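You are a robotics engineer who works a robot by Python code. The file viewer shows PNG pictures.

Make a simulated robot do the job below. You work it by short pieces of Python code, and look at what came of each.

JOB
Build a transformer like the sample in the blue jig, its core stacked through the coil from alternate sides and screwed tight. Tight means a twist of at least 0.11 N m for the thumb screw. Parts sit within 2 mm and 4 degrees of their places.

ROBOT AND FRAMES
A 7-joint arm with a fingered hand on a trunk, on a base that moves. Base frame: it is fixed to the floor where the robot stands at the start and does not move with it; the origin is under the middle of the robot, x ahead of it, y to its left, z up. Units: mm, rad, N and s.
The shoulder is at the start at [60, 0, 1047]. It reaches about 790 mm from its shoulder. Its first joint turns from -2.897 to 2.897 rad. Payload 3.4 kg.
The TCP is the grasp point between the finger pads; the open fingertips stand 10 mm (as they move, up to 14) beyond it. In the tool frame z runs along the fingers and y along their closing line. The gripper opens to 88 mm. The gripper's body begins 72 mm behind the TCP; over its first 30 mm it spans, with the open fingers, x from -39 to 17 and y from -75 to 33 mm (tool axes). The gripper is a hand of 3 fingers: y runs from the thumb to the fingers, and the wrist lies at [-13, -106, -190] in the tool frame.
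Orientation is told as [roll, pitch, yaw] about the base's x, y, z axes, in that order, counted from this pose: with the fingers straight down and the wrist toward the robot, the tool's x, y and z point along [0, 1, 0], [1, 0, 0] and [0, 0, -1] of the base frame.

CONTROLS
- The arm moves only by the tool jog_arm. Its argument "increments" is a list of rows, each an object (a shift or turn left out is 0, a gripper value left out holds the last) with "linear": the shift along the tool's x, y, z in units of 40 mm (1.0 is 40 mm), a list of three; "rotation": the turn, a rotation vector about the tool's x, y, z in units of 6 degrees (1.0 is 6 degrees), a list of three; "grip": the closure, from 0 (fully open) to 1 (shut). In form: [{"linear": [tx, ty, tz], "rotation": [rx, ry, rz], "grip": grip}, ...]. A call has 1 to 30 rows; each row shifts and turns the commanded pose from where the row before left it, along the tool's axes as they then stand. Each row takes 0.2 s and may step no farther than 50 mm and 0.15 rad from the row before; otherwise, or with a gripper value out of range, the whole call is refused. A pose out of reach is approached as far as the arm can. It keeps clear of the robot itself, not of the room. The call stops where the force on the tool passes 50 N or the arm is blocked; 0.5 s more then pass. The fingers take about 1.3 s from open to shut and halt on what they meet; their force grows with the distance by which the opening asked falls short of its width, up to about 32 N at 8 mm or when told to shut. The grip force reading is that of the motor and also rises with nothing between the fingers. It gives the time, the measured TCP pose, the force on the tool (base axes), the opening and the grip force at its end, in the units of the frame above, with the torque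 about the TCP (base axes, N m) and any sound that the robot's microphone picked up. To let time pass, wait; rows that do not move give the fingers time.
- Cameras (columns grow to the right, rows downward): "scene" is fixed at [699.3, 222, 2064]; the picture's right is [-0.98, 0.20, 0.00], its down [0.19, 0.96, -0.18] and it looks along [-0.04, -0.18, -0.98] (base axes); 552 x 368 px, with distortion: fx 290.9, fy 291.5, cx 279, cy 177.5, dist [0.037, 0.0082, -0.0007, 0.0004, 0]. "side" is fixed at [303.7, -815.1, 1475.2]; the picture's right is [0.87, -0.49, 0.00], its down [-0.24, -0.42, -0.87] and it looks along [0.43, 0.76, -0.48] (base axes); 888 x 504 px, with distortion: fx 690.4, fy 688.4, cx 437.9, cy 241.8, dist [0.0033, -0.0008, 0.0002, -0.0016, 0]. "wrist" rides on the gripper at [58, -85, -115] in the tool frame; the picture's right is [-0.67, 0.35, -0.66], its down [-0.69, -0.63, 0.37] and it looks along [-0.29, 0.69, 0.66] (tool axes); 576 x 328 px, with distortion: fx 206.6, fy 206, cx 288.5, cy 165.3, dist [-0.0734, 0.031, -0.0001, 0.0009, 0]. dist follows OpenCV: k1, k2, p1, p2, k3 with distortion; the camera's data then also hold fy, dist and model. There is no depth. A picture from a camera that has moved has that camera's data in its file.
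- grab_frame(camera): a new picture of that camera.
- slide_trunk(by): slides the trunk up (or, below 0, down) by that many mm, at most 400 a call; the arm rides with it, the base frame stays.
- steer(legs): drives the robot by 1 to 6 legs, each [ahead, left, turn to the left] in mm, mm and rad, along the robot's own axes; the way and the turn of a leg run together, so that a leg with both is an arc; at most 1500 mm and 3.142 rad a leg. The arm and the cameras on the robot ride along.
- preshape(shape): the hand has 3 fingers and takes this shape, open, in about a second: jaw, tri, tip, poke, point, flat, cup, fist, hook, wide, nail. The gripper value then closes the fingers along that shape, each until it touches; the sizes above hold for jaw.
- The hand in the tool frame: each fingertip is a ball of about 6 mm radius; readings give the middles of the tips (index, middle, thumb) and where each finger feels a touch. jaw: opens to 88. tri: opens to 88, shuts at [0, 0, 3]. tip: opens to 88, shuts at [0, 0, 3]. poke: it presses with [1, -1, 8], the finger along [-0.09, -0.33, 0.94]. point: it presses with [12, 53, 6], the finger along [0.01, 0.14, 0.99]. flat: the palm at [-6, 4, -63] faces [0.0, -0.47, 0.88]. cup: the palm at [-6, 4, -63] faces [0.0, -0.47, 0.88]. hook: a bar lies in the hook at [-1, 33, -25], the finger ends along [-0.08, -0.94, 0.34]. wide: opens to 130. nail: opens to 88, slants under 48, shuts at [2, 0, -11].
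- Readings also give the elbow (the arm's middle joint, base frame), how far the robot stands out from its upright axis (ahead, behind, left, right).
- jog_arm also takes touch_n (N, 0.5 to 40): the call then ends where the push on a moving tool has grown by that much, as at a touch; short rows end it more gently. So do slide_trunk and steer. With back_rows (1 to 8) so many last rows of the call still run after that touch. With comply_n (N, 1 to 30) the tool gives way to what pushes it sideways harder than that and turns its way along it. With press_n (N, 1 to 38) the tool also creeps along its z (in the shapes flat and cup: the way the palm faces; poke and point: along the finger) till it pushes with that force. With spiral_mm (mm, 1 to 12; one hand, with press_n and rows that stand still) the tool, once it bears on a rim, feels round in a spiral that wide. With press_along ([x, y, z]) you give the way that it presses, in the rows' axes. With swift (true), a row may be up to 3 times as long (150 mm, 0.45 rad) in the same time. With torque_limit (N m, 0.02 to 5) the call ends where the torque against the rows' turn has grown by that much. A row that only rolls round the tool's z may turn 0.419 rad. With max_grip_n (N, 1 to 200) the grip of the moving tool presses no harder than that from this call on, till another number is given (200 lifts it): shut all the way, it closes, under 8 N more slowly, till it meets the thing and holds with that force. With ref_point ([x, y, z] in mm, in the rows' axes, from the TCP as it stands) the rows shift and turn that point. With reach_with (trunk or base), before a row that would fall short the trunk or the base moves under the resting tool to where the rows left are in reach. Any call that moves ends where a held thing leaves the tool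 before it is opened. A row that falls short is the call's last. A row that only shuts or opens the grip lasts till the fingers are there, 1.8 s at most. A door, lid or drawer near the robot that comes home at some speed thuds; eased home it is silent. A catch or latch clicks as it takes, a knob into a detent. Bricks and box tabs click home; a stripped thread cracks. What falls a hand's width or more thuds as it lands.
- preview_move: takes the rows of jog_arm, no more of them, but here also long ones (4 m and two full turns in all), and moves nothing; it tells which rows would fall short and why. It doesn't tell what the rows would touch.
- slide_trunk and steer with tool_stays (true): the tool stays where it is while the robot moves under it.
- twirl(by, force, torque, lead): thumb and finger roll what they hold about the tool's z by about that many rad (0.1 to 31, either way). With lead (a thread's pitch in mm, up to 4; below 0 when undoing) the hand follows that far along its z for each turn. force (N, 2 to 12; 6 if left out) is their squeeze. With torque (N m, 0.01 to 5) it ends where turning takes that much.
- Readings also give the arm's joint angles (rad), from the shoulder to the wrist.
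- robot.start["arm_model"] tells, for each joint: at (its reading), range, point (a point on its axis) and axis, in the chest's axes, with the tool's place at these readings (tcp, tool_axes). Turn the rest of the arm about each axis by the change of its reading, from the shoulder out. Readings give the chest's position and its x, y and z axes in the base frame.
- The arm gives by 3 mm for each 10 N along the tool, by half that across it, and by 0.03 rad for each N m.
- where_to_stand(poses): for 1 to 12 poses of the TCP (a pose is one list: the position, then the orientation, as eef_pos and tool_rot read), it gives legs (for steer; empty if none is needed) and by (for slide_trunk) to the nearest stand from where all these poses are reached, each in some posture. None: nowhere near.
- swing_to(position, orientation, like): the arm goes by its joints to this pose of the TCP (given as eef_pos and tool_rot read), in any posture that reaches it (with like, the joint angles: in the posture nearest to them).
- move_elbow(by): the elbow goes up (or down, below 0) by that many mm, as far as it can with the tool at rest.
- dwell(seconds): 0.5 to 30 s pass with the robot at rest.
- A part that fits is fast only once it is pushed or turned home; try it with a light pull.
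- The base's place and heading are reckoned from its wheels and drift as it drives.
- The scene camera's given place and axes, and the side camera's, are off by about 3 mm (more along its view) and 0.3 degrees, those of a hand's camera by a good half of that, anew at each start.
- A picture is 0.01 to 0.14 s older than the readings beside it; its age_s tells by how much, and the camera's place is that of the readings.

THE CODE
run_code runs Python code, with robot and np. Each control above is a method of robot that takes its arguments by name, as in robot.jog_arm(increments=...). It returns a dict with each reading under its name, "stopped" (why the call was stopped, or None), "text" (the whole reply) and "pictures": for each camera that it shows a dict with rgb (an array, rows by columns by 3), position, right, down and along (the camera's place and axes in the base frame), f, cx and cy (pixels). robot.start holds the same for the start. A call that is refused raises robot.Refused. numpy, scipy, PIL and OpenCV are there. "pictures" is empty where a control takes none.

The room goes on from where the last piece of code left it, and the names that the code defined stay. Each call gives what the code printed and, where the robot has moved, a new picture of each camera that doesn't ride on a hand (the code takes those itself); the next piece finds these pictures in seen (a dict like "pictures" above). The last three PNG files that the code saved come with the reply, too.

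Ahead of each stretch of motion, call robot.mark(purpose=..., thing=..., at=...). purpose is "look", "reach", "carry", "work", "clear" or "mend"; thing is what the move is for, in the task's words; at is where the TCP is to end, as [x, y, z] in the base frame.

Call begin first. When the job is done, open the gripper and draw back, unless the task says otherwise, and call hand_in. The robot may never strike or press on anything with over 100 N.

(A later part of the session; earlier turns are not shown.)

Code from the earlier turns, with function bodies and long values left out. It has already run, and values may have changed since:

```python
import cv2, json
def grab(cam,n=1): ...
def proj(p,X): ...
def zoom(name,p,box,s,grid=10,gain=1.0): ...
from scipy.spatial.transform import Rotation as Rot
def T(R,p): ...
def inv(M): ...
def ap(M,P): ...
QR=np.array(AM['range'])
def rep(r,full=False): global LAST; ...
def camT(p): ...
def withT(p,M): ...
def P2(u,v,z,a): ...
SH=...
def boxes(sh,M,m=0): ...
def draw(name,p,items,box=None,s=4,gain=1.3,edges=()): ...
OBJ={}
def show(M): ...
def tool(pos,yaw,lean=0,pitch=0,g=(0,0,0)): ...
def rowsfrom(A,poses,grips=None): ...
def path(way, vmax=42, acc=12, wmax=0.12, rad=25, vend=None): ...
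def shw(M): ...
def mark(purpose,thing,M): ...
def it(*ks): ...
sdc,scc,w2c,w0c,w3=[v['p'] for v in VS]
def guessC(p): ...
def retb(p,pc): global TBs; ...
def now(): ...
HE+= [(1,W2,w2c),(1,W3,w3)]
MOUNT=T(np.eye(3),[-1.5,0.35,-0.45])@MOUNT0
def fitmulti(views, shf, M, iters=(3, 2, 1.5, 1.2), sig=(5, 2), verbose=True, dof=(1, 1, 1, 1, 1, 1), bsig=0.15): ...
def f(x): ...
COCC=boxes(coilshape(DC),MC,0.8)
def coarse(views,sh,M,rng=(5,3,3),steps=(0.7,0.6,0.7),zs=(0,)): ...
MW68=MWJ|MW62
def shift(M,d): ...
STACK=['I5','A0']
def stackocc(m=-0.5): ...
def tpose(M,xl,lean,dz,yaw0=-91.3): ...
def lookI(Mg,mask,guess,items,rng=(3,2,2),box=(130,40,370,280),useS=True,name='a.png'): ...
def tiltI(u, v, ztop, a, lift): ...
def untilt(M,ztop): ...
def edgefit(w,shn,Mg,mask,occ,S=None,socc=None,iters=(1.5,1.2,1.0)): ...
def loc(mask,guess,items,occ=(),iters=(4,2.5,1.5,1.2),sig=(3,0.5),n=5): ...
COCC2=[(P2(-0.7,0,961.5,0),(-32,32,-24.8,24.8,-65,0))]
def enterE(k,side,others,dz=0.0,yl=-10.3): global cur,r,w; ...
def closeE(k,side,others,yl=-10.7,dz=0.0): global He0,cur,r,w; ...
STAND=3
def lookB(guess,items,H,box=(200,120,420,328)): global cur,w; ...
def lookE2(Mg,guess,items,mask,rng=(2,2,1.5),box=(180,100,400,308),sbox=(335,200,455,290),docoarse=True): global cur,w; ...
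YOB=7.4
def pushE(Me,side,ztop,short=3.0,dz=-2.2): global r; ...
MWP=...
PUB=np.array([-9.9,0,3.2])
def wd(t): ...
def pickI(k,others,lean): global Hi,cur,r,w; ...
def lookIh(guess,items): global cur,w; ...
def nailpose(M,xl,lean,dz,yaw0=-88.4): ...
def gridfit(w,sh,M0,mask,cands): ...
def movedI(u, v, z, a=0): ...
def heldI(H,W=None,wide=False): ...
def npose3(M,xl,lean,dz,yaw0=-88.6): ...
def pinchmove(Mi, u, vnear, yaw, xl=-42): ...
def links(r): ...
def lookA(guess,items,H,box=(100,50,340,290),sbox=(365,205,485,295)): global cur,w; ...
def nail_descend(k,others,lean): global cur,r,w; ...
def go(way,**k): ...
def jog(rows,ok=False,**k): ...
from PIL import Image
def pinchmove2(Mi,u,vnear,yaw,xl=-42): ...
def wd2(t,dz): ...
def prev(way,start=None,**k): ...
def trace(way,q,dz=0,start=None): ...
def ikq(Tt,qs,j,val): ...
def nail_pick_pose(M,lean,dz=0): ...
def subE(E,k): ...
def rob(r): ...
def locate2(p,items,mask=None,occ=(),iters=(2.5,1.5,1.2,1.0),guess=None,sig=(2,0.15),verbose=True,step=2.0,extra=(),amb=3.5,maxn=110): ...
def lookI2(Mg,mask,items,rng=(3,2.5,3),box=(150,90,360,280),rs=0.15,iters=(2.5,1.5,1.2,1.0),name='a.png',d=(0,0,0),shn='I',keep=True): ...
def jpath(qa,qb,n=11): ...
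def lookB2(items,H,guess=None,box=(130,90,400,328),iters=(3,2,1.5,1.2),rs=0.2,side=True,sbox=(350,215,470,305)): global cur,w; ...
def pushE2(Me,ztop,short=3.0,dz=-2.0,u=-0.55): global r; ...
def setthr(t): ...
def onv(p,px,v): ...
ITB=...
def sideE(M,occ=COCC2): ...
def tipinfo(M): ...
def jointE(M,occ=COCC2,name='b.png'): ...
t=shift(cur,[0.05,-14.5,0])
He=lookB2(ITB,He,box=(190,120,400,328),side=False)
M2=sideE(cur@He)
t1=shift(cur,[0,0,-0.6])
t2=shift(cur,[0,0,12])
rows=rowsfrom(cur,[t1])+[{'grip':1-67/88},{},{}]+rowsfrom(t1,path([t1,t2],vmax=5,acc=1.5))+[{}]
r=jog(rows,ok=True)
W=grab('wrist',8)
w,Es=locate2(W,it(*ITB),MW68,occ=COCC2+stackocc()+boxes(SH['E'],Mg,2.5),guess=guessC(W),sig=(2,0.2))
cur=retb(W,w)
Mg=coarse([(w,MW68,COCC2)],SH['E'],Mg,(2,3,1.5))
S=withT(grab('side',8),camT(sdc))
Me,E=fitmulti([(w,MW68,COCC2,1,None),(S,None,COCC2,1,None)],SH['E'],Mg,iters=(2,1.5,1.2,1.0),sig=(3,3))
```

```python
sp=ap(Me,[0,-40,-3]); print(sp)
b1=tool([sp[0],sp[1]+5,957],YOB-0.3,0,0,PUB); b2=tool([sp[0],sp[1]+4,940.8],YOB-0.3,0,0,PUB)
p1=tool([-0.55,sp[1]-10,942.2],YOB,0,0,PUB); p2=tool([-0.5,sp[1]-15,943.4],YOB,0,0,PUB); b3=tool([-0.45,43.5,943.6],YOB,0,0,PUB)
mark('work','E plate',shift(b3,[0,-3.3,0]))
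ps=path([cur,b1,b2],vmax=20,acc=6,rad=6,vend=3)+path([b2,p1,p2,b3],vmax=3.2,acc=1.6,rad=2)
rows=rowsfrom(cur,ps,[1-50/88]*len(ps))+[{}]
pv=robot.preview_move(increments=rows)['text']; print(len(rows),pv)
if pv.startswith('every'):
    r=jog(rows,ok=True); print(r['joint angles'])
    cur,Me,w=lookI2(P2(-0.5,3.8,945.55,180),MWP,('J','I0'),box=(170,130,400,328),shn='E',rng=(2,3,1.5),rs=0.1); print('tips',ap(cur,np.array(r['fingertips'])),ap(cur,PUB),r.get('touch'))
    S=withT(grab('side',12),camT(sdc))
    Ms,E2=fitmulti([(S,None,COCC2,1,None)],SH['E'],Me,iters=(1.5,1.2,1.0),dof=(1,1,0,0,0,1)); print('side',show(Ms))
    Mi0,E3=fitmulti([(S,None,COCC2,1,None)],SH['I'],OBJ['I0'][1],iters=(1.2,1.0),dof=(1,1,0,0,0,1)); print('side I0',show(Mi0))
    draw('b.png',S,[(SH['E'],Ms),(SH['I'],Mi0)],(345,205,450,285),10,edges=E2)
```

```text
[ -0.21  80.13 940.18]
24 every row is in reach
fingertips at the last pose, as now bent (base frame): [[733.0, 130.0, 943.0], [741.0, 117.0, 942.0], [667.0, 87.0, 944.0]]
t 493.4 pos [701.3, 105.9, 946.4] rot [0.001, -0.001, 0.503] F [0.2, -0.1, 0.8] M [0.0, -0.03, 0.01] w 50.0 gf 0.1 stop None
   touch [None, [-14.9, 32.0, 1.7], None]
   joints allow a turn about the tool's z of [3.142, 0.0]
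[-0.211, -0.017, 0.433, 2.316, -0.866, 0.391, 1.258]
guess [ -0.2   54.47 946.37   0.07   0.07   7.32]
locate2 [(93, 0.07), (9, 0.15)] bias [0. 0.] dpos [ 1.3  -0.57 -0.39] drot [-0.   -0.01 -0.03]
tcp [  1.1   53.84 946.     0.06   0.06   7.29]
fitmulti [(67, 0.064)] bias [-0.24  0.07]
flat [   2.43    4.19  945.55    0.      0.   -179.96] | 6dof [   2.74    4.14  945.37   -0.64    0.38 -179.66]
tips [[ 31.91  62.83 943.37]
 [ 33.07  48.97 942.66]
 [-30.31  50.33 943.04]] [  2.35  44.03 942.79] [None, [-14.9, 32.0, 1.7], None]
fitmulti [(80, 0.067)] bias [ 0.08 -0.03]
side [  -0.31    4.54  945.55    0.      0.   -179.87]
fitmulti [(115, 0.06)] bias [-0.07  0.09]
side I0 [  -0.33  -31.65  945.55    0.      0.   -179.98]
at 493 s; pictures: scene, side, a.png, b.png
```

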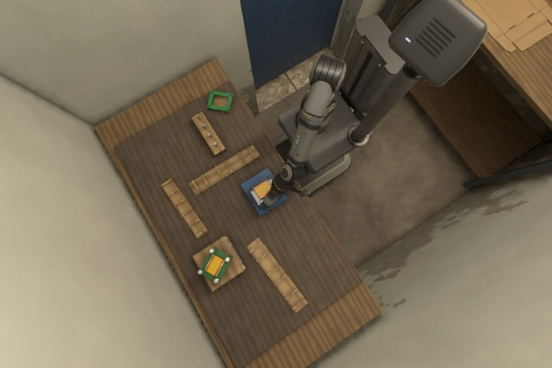

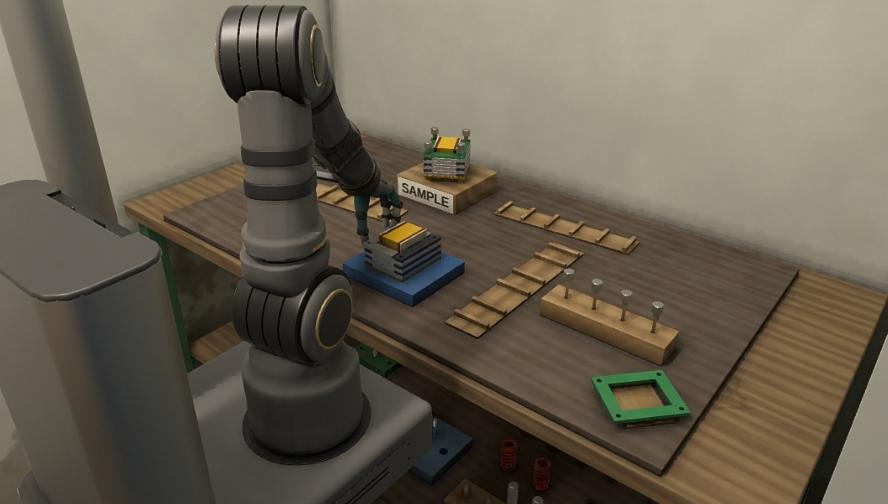

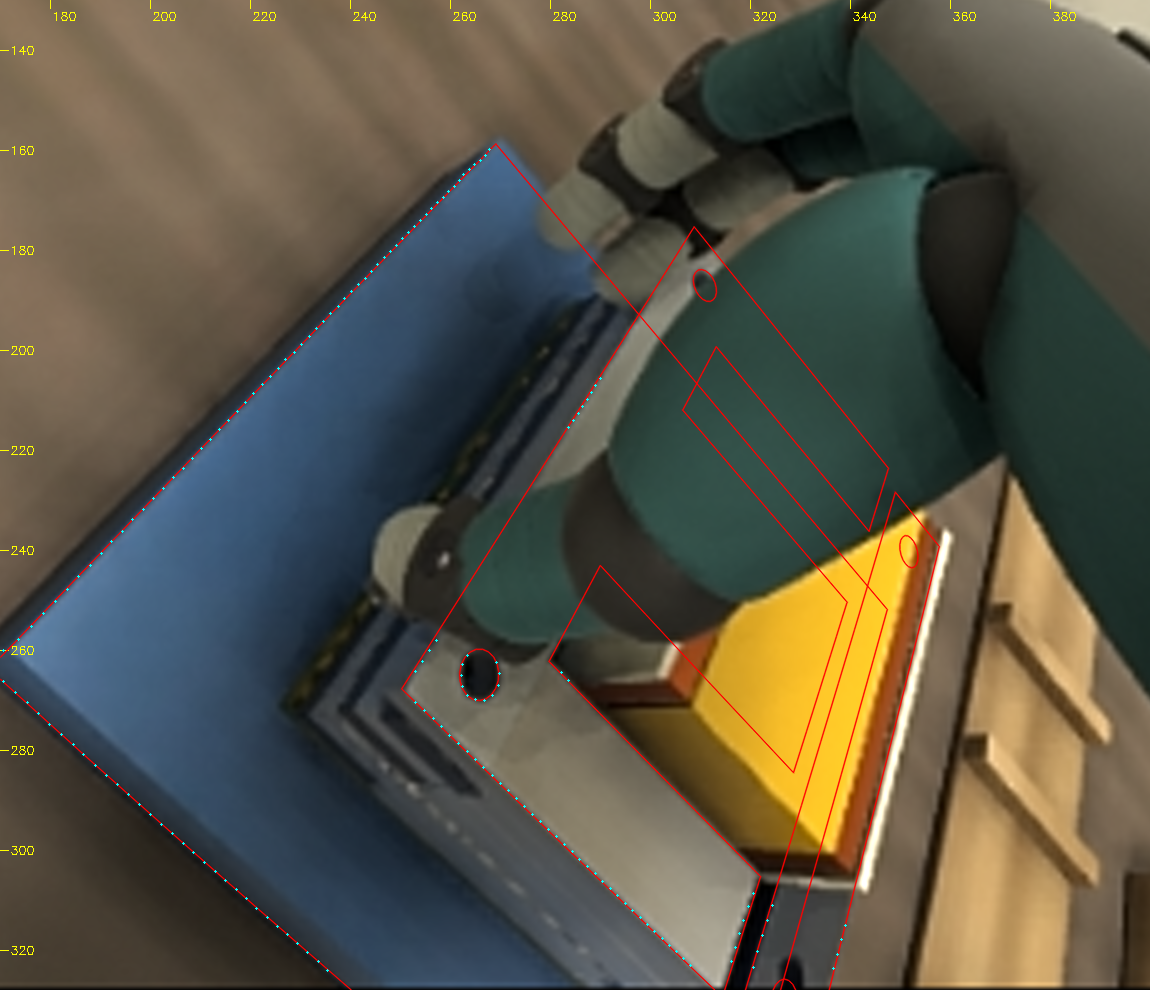

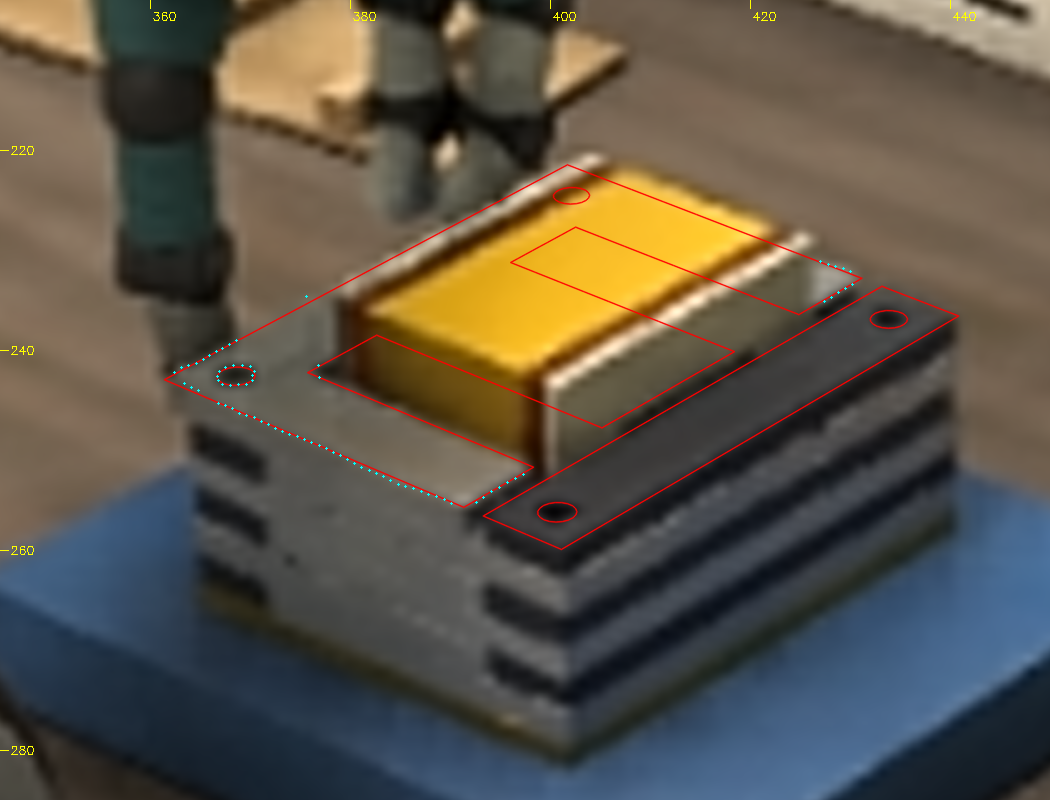

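```python
HE.pop(); retb(HE[-1][1],HE[-1][2])
cur,Me,w=lookI2(P2(-0.4,4.4,945.55,180),MWP,('J','I0'),box=(170,130,400,328),shn='E',rng=(1.5,1.5,1),rs=0.1,d=(-1.5,-0.5,-0.3),iters=(1.5,1.2,1.0))
def sidetop(Me):
    S=withT(grab('side',12),camT(sdc))
    Ms,E2=fitmulti([(S,None,COCC2,1,None)],SH['E'],Me,iters=(1.5,1.2,1.0),dof=(1,1,0,0,0,1),verbose=False); print('side',show(Ms))
    Mi0,E3=fitmulti([(S,None,COCC2,1,None)],SH['I'],OBJ['I0'][1],iters=(1.2,1.0),dof=(1,1,0,0,0,1),verbose=False); print('side I0',show(Mi0))
    draw('b.png',S,[(SH['E'],Ms),(SH['I'],Mi0)],(345,205,450,285),10,edges=E2); return Ms
if abs(Me[0,3]+0.4)<0.8:
    t=shift(cur,[0,-3.0,0.5]); r=go([t],start=cur,vmax=1.2,acc=0.9,extra=[{}])
    cur,Me,w=lookI2(P2(-0.4,1.3,945.55,180),MWP,('J','I0'),box=(170,130,400,328),shn='E',rng=(1.5,1.5,1),rs=0.1,iters=(1.8,1.2,1.0)); Ms=sidetop(Me)
```

```text
guess [ -1.7   53.97 946.07   0.07   0.07   7.32]
locate2 [(90, 0.08), (16, 0.14)] bias [-0.02  0.01] dpos [-0.27 -0.1  -0.01] drot [ 0.01 -0.03 -0.03]
tcp [ -1.94  53.84 946.1    0.08   0.04   7.29]
fitmulti [(93, 0.064)] bias [-0.07  0.02]
flat [  -0.47    4.11  945.55    0.      0.   -179.94] | 6dof [  -0.3     4.13  945.41   -0.65    0.35 -179.67]
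t 494.5 pos [701.8, 104.1, 946.0] rot [0.001, -0.001, 0.503] F [-0.2, 1.3, -0.2] M [0.02, 0.03, 0.0] w 50.1 gf 0.0 stop None
   touch [None, [-14.6, 30.7, 1.9], None]
   joints allow a turn about the tool's z of [3.142, 0.0]
  now [ -3.45  50.62 946.18  -0.01   0.01   7.25] err [-1.51 -0.23 -0.42] q [-0.21 -0.03  0.43  2.32 -0.85  0.38  1.24] tips [[5.0, 31.7, 2.6], [-8.9, 31.1, 3.3], [0.5, -31.6, 3.0]]
guess [ -3.45  50.62 946.18  -0.01   0.01   7.25]
locate2 [(92, 0.07), (21, 0.18)] bias [-0.03  0.01] dpos [1.2  0.39 0.62] drot [ 0.01 -0.04  0.  ]
tcp [ -2.17  51.04 946.85  -0.    -0.03   7.25]
fitmulti [(98, 0.07)] bias [-0.07  0.02]
flat [  -0.63    1.35  945.55    0.      0.   -179.75] | 6dof [  -0.39    1.33  945.33   -0.64    0.46 -179.48]
side [  -0.35    1.76  945.55    0.      0.   -179.44]
side I0 [  -0.19  -30.97  945.55    0.      0.   -179.71]
at 495 s; pictures: scene, side, a.png, b.png
```

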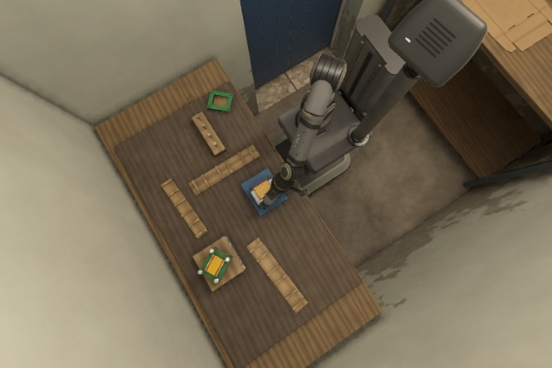

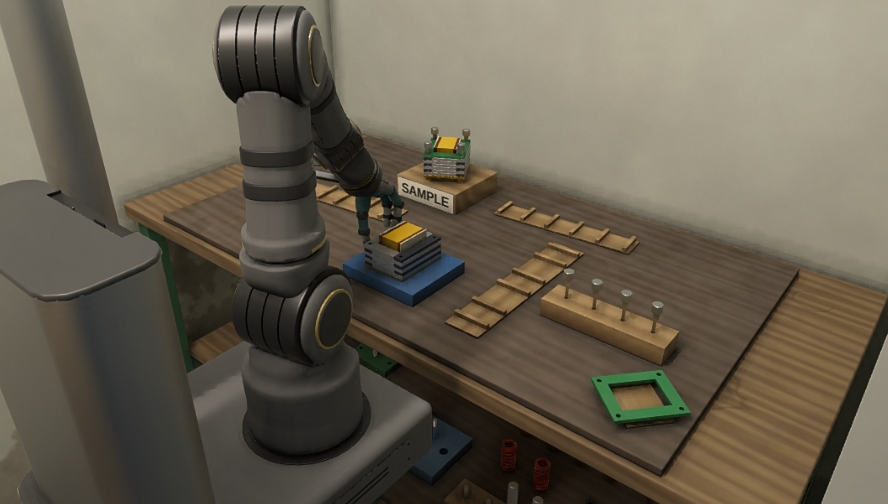

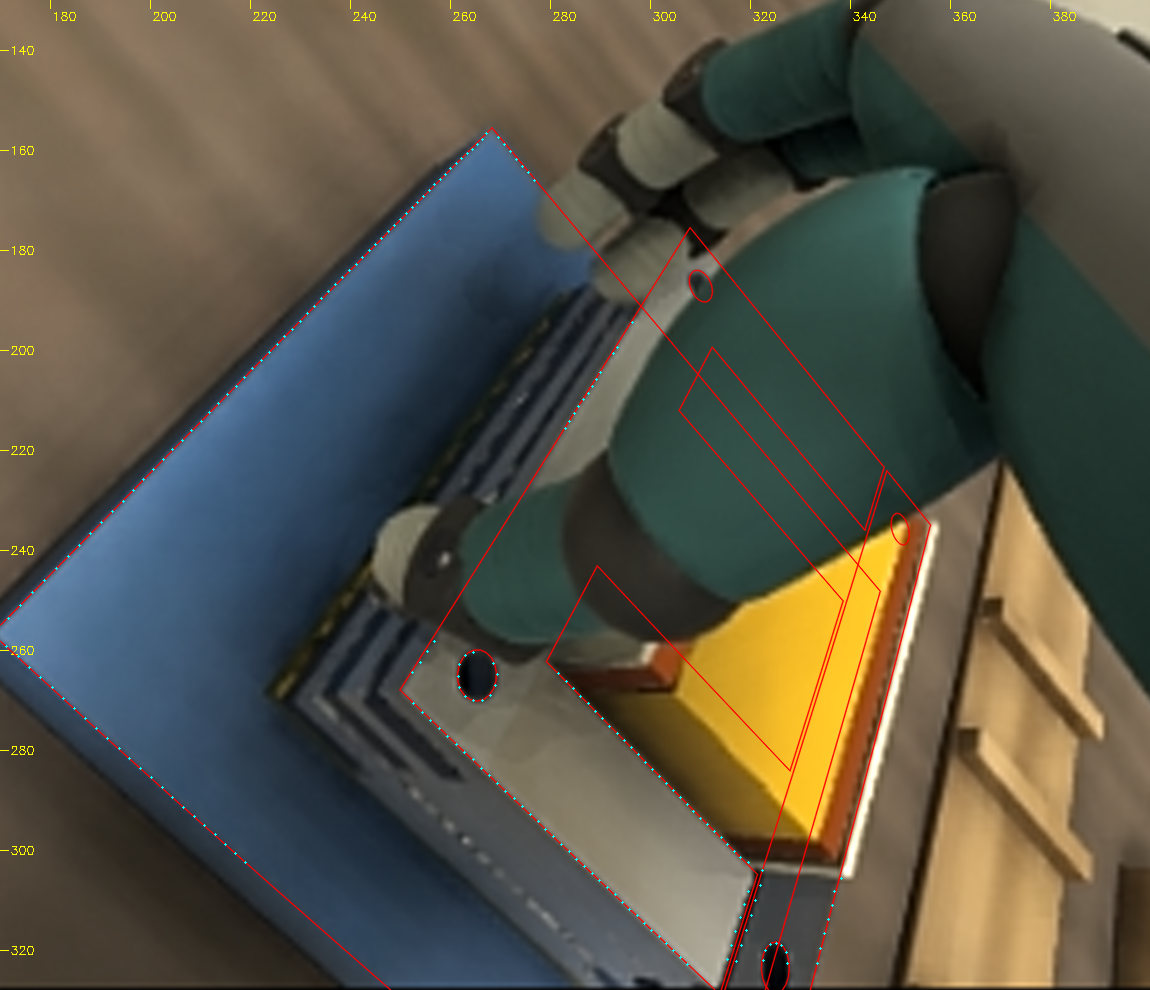

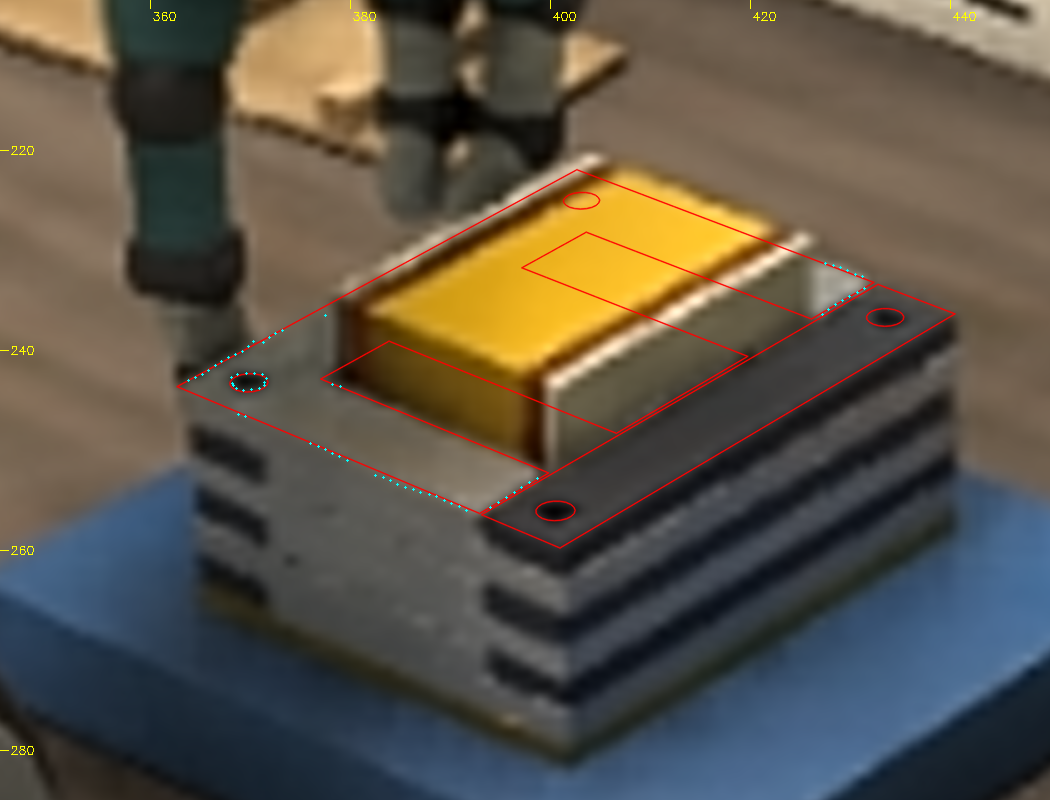

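```python
Mavg=P2(-0.5,1.45,945.55,180.35)
t=P2(-0.45,0.15,945.55,180.05)@inv(Mavg)@cur; print(shw(t)-shw(cur))
r=go([t],start=cur,vmax=0.9,acc=0.7,extra=[{}])
cur,Me,w=lookI2(P2(-0.5,0.15,945.55,180),MWP,('J',),box=(170,130,400,328),shn='E',rng=(1.5,1.5,1),rs=0.1,iters=(1.8,1.2,1.0)); Ms=sidetop(Me)
def flush(w,su,sv,box,s=14,name='c.png',zs=(910,916,922,927.85,933.7,939.6,945.55),c0=(-0.45,0.15),gain=2.2):
    o=zoom(None,w,box,s,gain=gain)
    for z in zs:
        Pw=np.array([[su*10,sv*40,z],[su*48,sv*40,z],[su*48,sv*5,z]])+[c0[0],c0[1],0]
        for a,b in ((0,1),(1,2)):
            L=Pw[a]+(Pw[b]-Pw[a])*np.linspace(0,1,10)[:,None]
            cv2.polylines(o,[np.round((proj(w,L)-box[:2])*s*16).astype(np.int32)],False,(255,0,0),1,cv2.LINE_AA,4)
    Image.fromarray(o).save(name)
flush(w,-1,1,(215,243,290,303),15)
```

```text
[ 0.31 -1.29  0.    0.    0.   -0.3 ]
t 495.4 pos [704.4, 102.6, 946.7] rot [0.001, -0.001, 0.503] F [-0.2, 0.1, 0.4] M [-0.01, -0.03, 0.01] w 50.1 gf 0.0 stop None
   touch [None, [-15.3, 31.7, 2.8], [-6.3, -32.9, 2.1]]
   joints allow a turn about the tool's z of [3.142, 0.0]
  now [ -1.82  49.85 945.99   0.15   0.     7.27] err [ 0.03  0.1  -0.85] q [-0.21 -0.03  0.42  2.32 -0.85  0.38  1.23] tips [[5.0, 31.7, 2.6], [-10.0, 31.5, 4.8], [0.5, -31.6, 3.0]]
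guess [ -1.82  49.85 945.99   0.15   0.     7.27]
locate2 [(93, 0.06)] bias [-0.  0.] dpos [ 0.33 -0.28  1.31] drot [-0.   -0.01 -0.01]
tcp [ -1.47  49.54 947.33   0.14  -0.01   7.25]
fitmulti [(96, 0.072)] bias [-0.04  0.08]
flat [ -0.57  -0.65 945.55   0.     0.   179.49] | 6dof [ -0.39  -0.64 945.34  -0.71   0.32 179.76]
side [ -0.41  -0.25 945.55   0.     0.   179.73]
side I0 [ -0.45 -32.11 945.55   0.     0.   179.64]
at 495 s; pictures: scene, side, a.png, b.png, c.png
```

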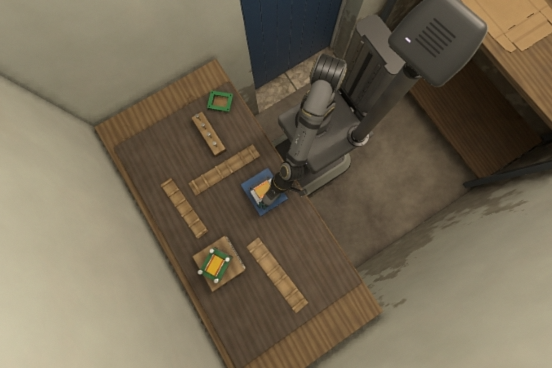

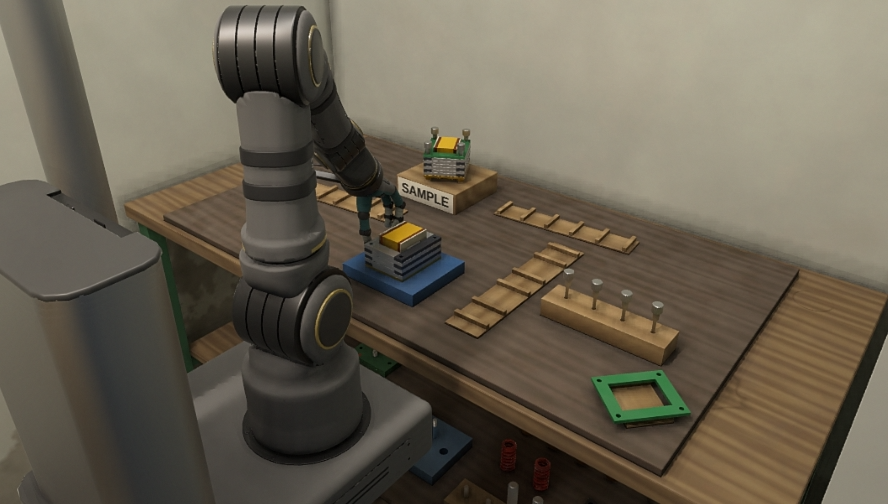

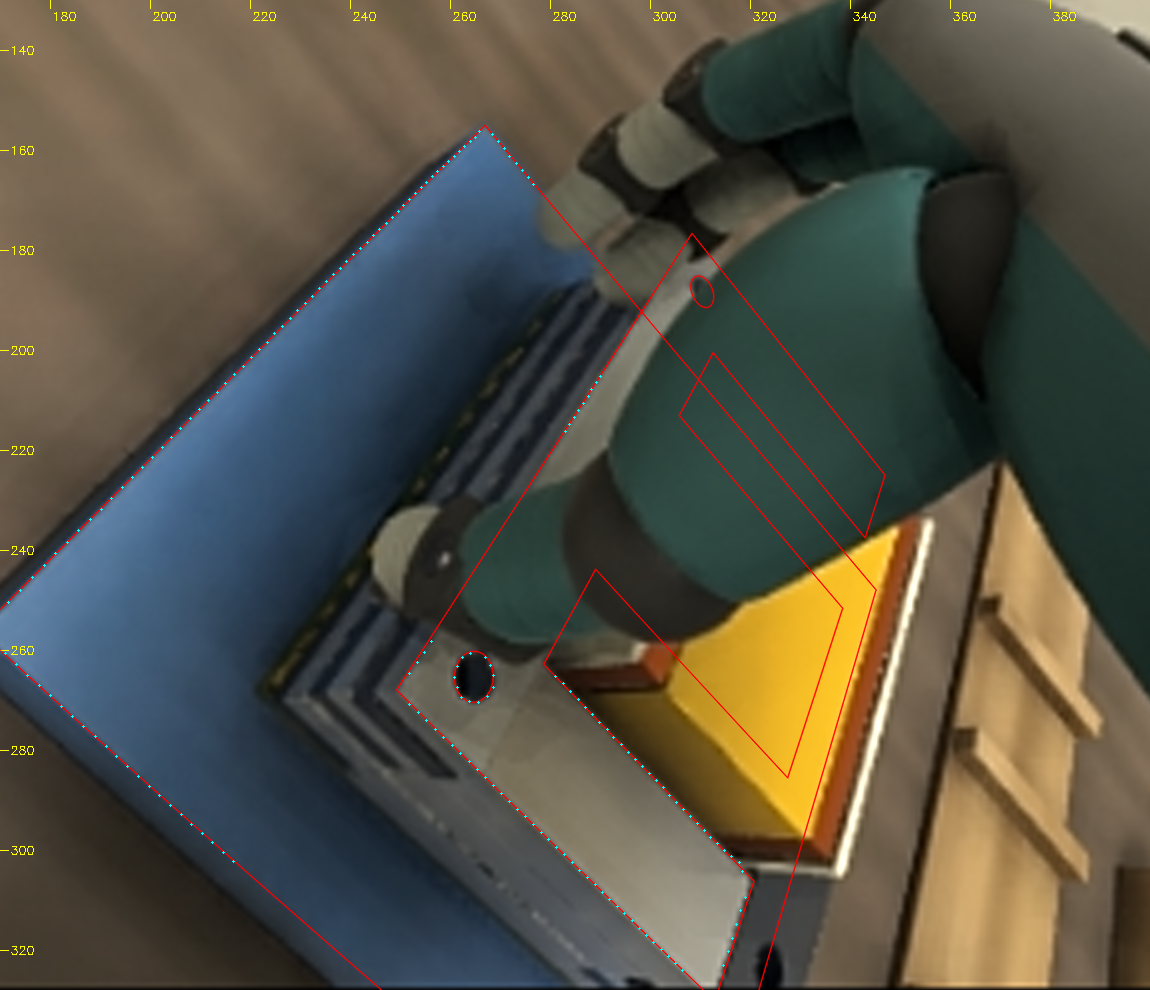

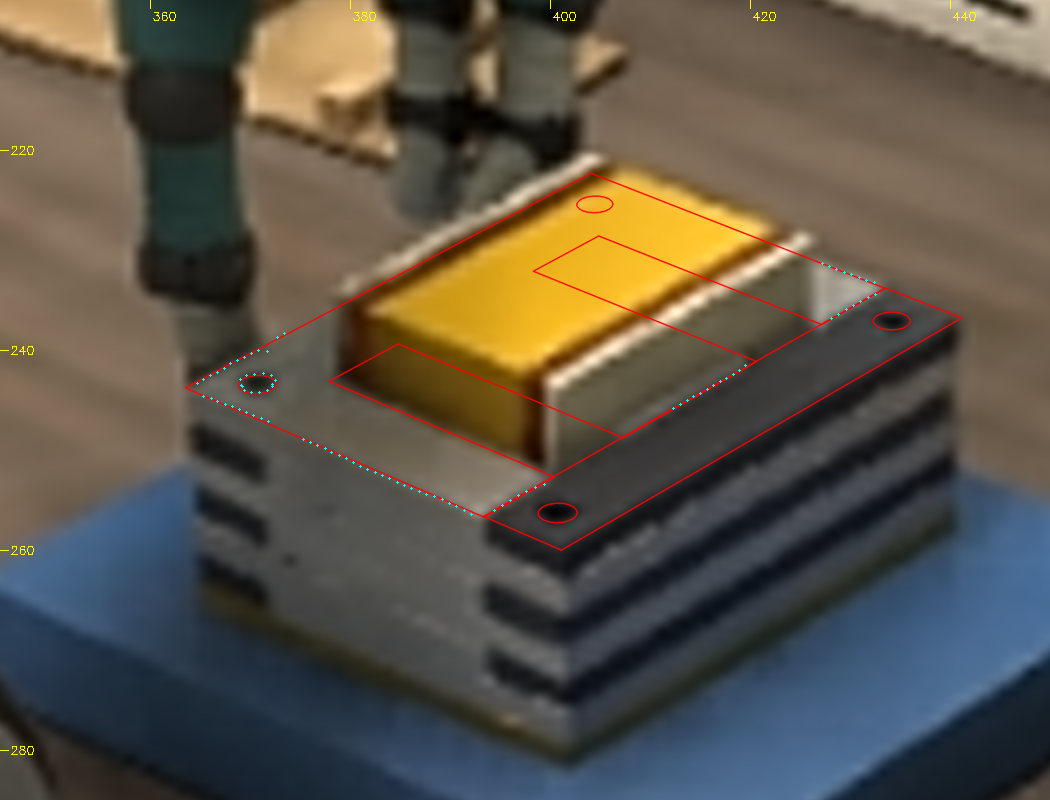

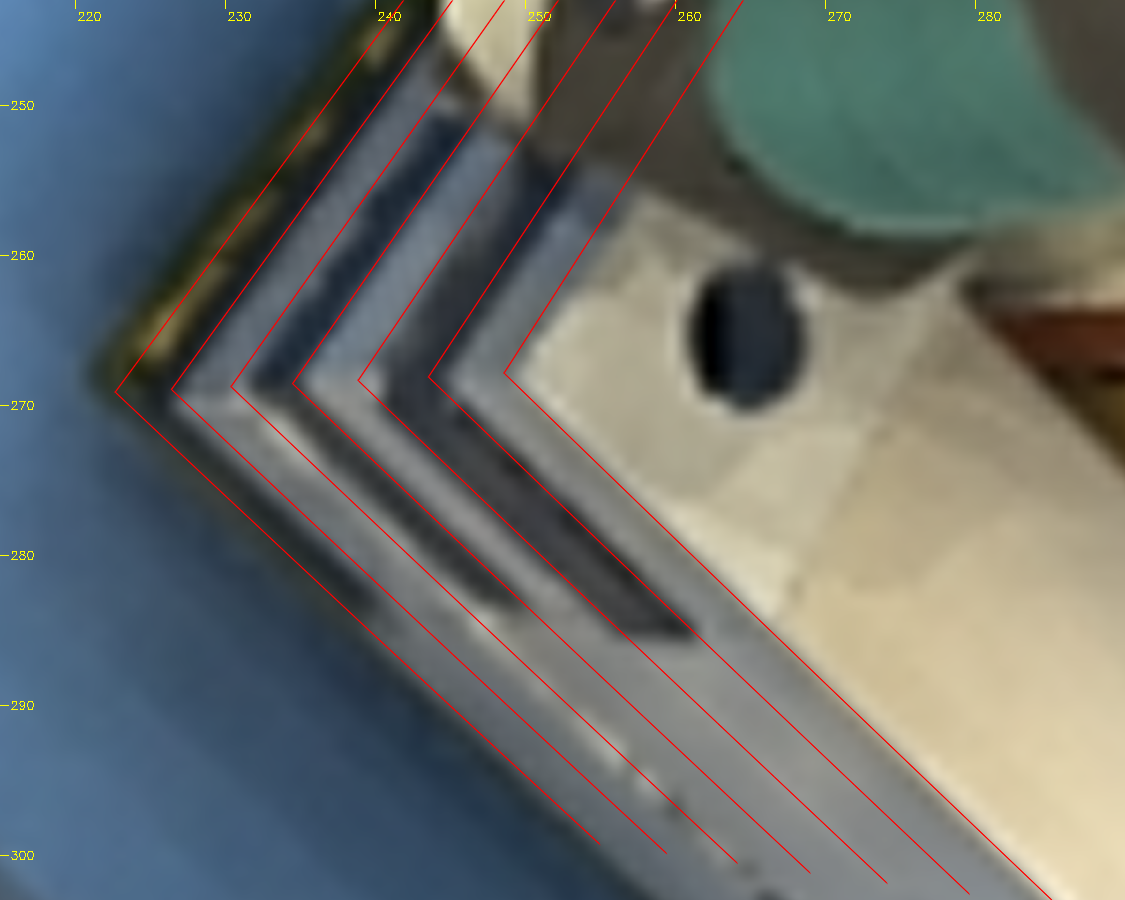

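```python
print({k:(v[0],shw(v[1])) for k,v in OBJ.items()}); print(STACK); print(SH['G']); print(SH.keys())
```

```text
{'J': ('J', array([  0.,   0., 905., 180.,   0.,  90.])), 'A0': ('E', array([  -0.64,    0.13,  916.  , -180.  ,    0.  ,   90.29])), 'B0': ('E', array([142.57, 178.77, 900.73, 180.  ,   0.  , -84.36])), 'A1': ('E', array([ -0.3 ,   0.28, 927.85, 180.  ,   0.  ,  90.  ])), 'B1': ('E', array([  -0.59,   -0.34,  939.55, -180.  ,    0.  ,   89.92])), 'A2': ('E', array([  -0.65,   -0.05,  933.75, -180.  ,    0.  ,  -90.2 ])), 'B2': ('E', array([ -0.9 ,  -0.15, 922.  , 180.  ,   0.  , -90.  ])), 'I0': ('I', array([ -0.5 , -31.46, 945.55, 180.  ,   0.  , -89.97])), 'I1': ('I', array([ -0.95,  31.85, 939.55, 180.  ,   0.  ,  89.47])), 'I2': ('I', array([  -0.8,  -32. ,  933.7, -180. ,    0. ,  -90.1])), 'I3': ('I', array([ -0.3 ,  32.13, 927.85, 180.  ,   0.  ,  89.8 ])), 'I4': ('I', array([ -0.36, -31.95, 922.  , 180.  ,   0.  , -90.  ])), 'I5': ('I', array([ -0.38,  32.09, 916.  , 180.  ,   0.  ,  90.05])), 'G': ('G', array([ -50.16, -432.78,  900.53,  180.  ,    0.  ,   47.89])), 'Y': ('Y', array([ -0.44,   0.32, 910.  , 180.  ,   0.  ,  90.01]))}
['I5', 'A0', 'I4', 'B2', 'I3', 'A1', 'I2', 'A2', 'I1', 'B1', 'I0']
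{'loops': [array([[-48., -40.],
       [ 48., -40.],
       [ 48.,  40.],
       [-48.,  40.]]), array([[-32.,  24.],
       [ 32.,  24.],
       [ 32., -24.],
       [-32., -24.]])], 'holes': [(-40, -32, 3), (40, -32, 3), (40, 32, 3), (-40, 32, 3)], 't': 5, 'boxes': [(-48, 48, -40, -24), (-48, 48, 24, 40), (-48, -32, -24, 24), (32, 48, -24, 24)]}
dict_keys(['E', 'I', 'G', 'Y', 'J'])
at 495 s; pictures: none, as the robot has not moved
```

```python
OBJ['B0']=('E',P2(-0.5,-0.4,945.55,179.6)); OBJ['I0']=(OBJ['I0'][0],P2(-0.45,-32.25,945.55,179.65))
if 'B0' not in STACK: STACK.append('B0')
S=grab('side',4); SC=grab('scene',4); W=grab('wrist',4)
zoom('a.png',S,(0,0,888,504),1.6,grid=50,gain=1.2); zoom('b.png',SC,(0,0,552,368),2.5,grid=50,gain=1.2); zoom('c.png',W,(0,0,576,328),2.4,grid=50,gain=1.2)
print(MOUNT, COCC, COCC2)
```

```text
[[  -0.67   -0.69   -0.28   56.9 ]
 [   0.35   -0.63    0.7   -84.95]
 [  -0.66    0.37    0.66 -115.75]
 [   0.      0.      0.      1.  ]] [(array([[  1.  ,   0.  ,   0.  ,  -0.01],
       [ -0.  ,   1.  ,   0.  ,  -0.08],
       [  0.  ,   0.  ,   1.  , 960.9 ],
       [  0.  ,   0.  ,   0.  ,   1.  ]]), (np.float64(-31.366019307576078), np.float64(31.366019307576078), np.float64(-24.01720926320589), np.float64(24.01720926320589), np.float64(-64.7839746438707), 0))] [(array([[  1. ,   0. ,   0. ,  -0.7],
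       [  0. ,   1. ,   0. ,   0. ],
       [  0. ,   0. ,   1. , 961.5],
       [  0. ,   0. ,   0. ,   1. ]]), (-32, 32, -24.8, 24.8, -65, 0))]
at 495 s; pictures: a.png, b.png, c.png
```

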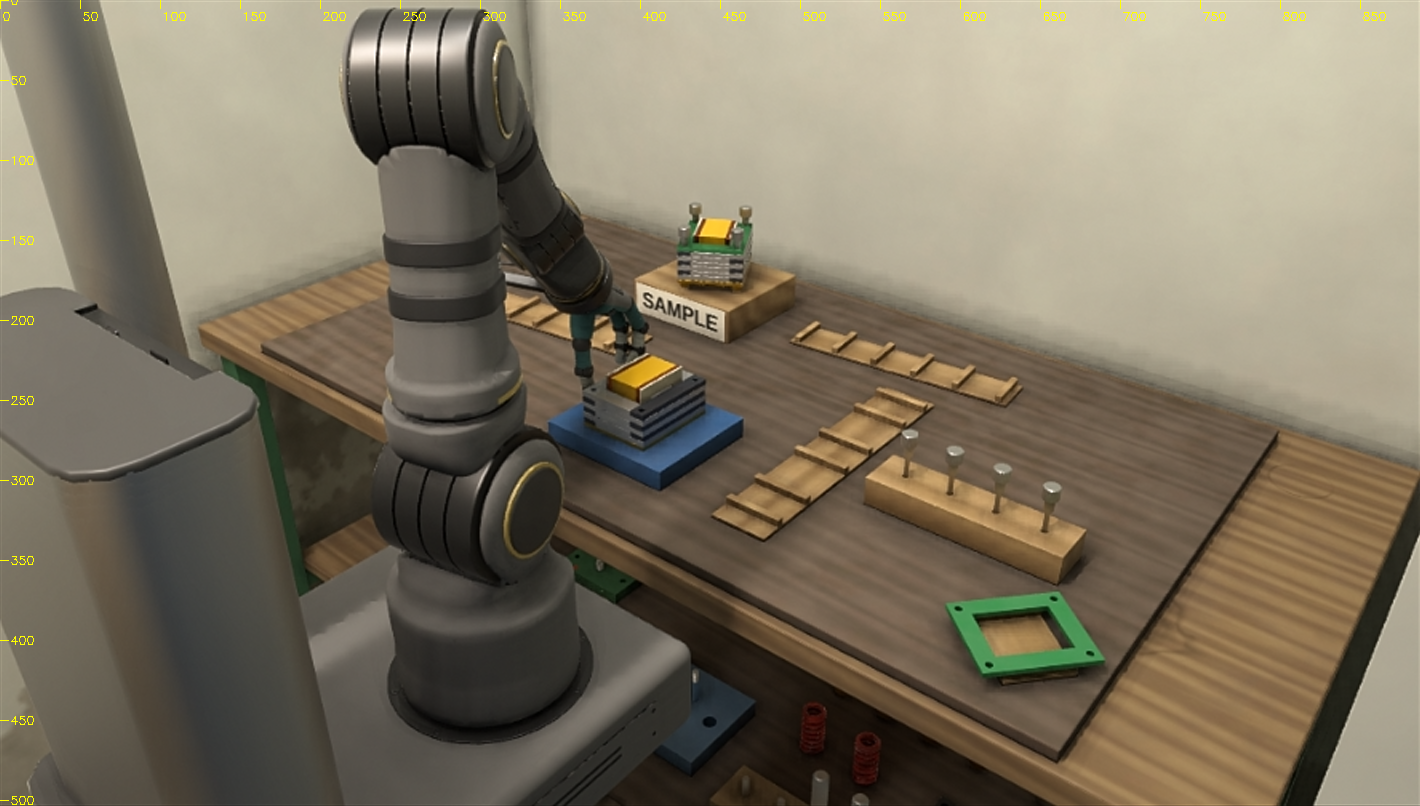

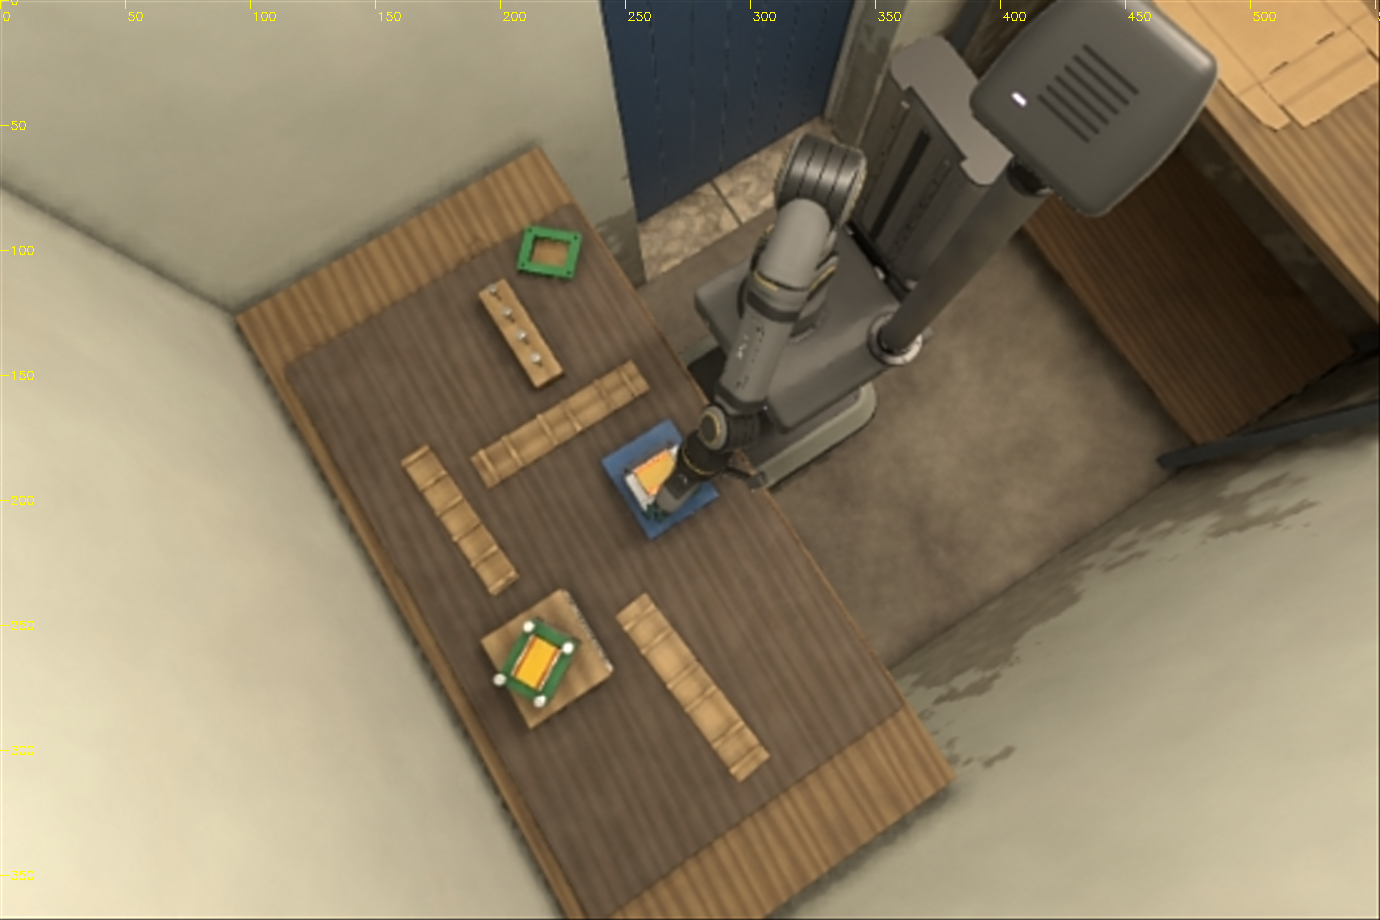

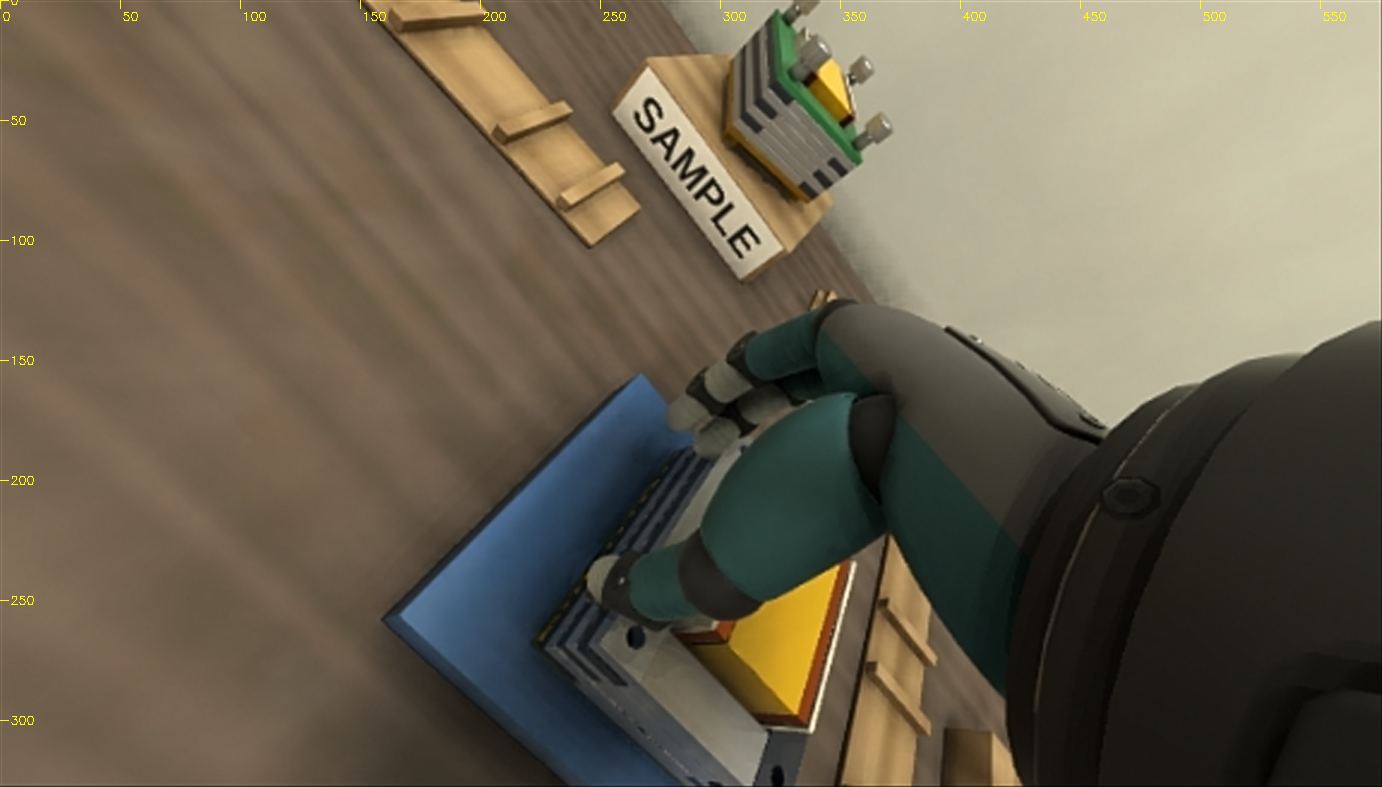

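```python
print(QR, LAST['joint angles'], LAST['fingertips'])
sd=withT(S,camT(sdc))
draw('a.png',sd,it('G'),(580,355,705,440),10,gain=1.3)
zoom('b.png',S,(330,170,480,315),7,gain=1.5)
zoom('c.png',S,(400,115,500,200),11,gain=1.3)
print(shw(cur),shw(now()))
```

```text
[[-2.86  2.86]
 [-1.47  2.06]
 [-2.57  2.57]
 [ 0.03  2.57]
 [-2.86  2.86]
 [-2.01  2.01]
 [-3.    3.  ]] [-0.206, -0.026, 0.424, 2.323, -0.848, 0.38, 1.232] [[5.0, 31.7, 2.6], [-10.0, 31.5, 4.8], [0.5, -31.6, 3.0]]
[ -1.47  49.54 947.33   0.14  -0.01   7.25] [ -1.47  49.54 947.33   0.15   0.     7.25]
at 495 s; pictures: a.png, b.png, c.png
```

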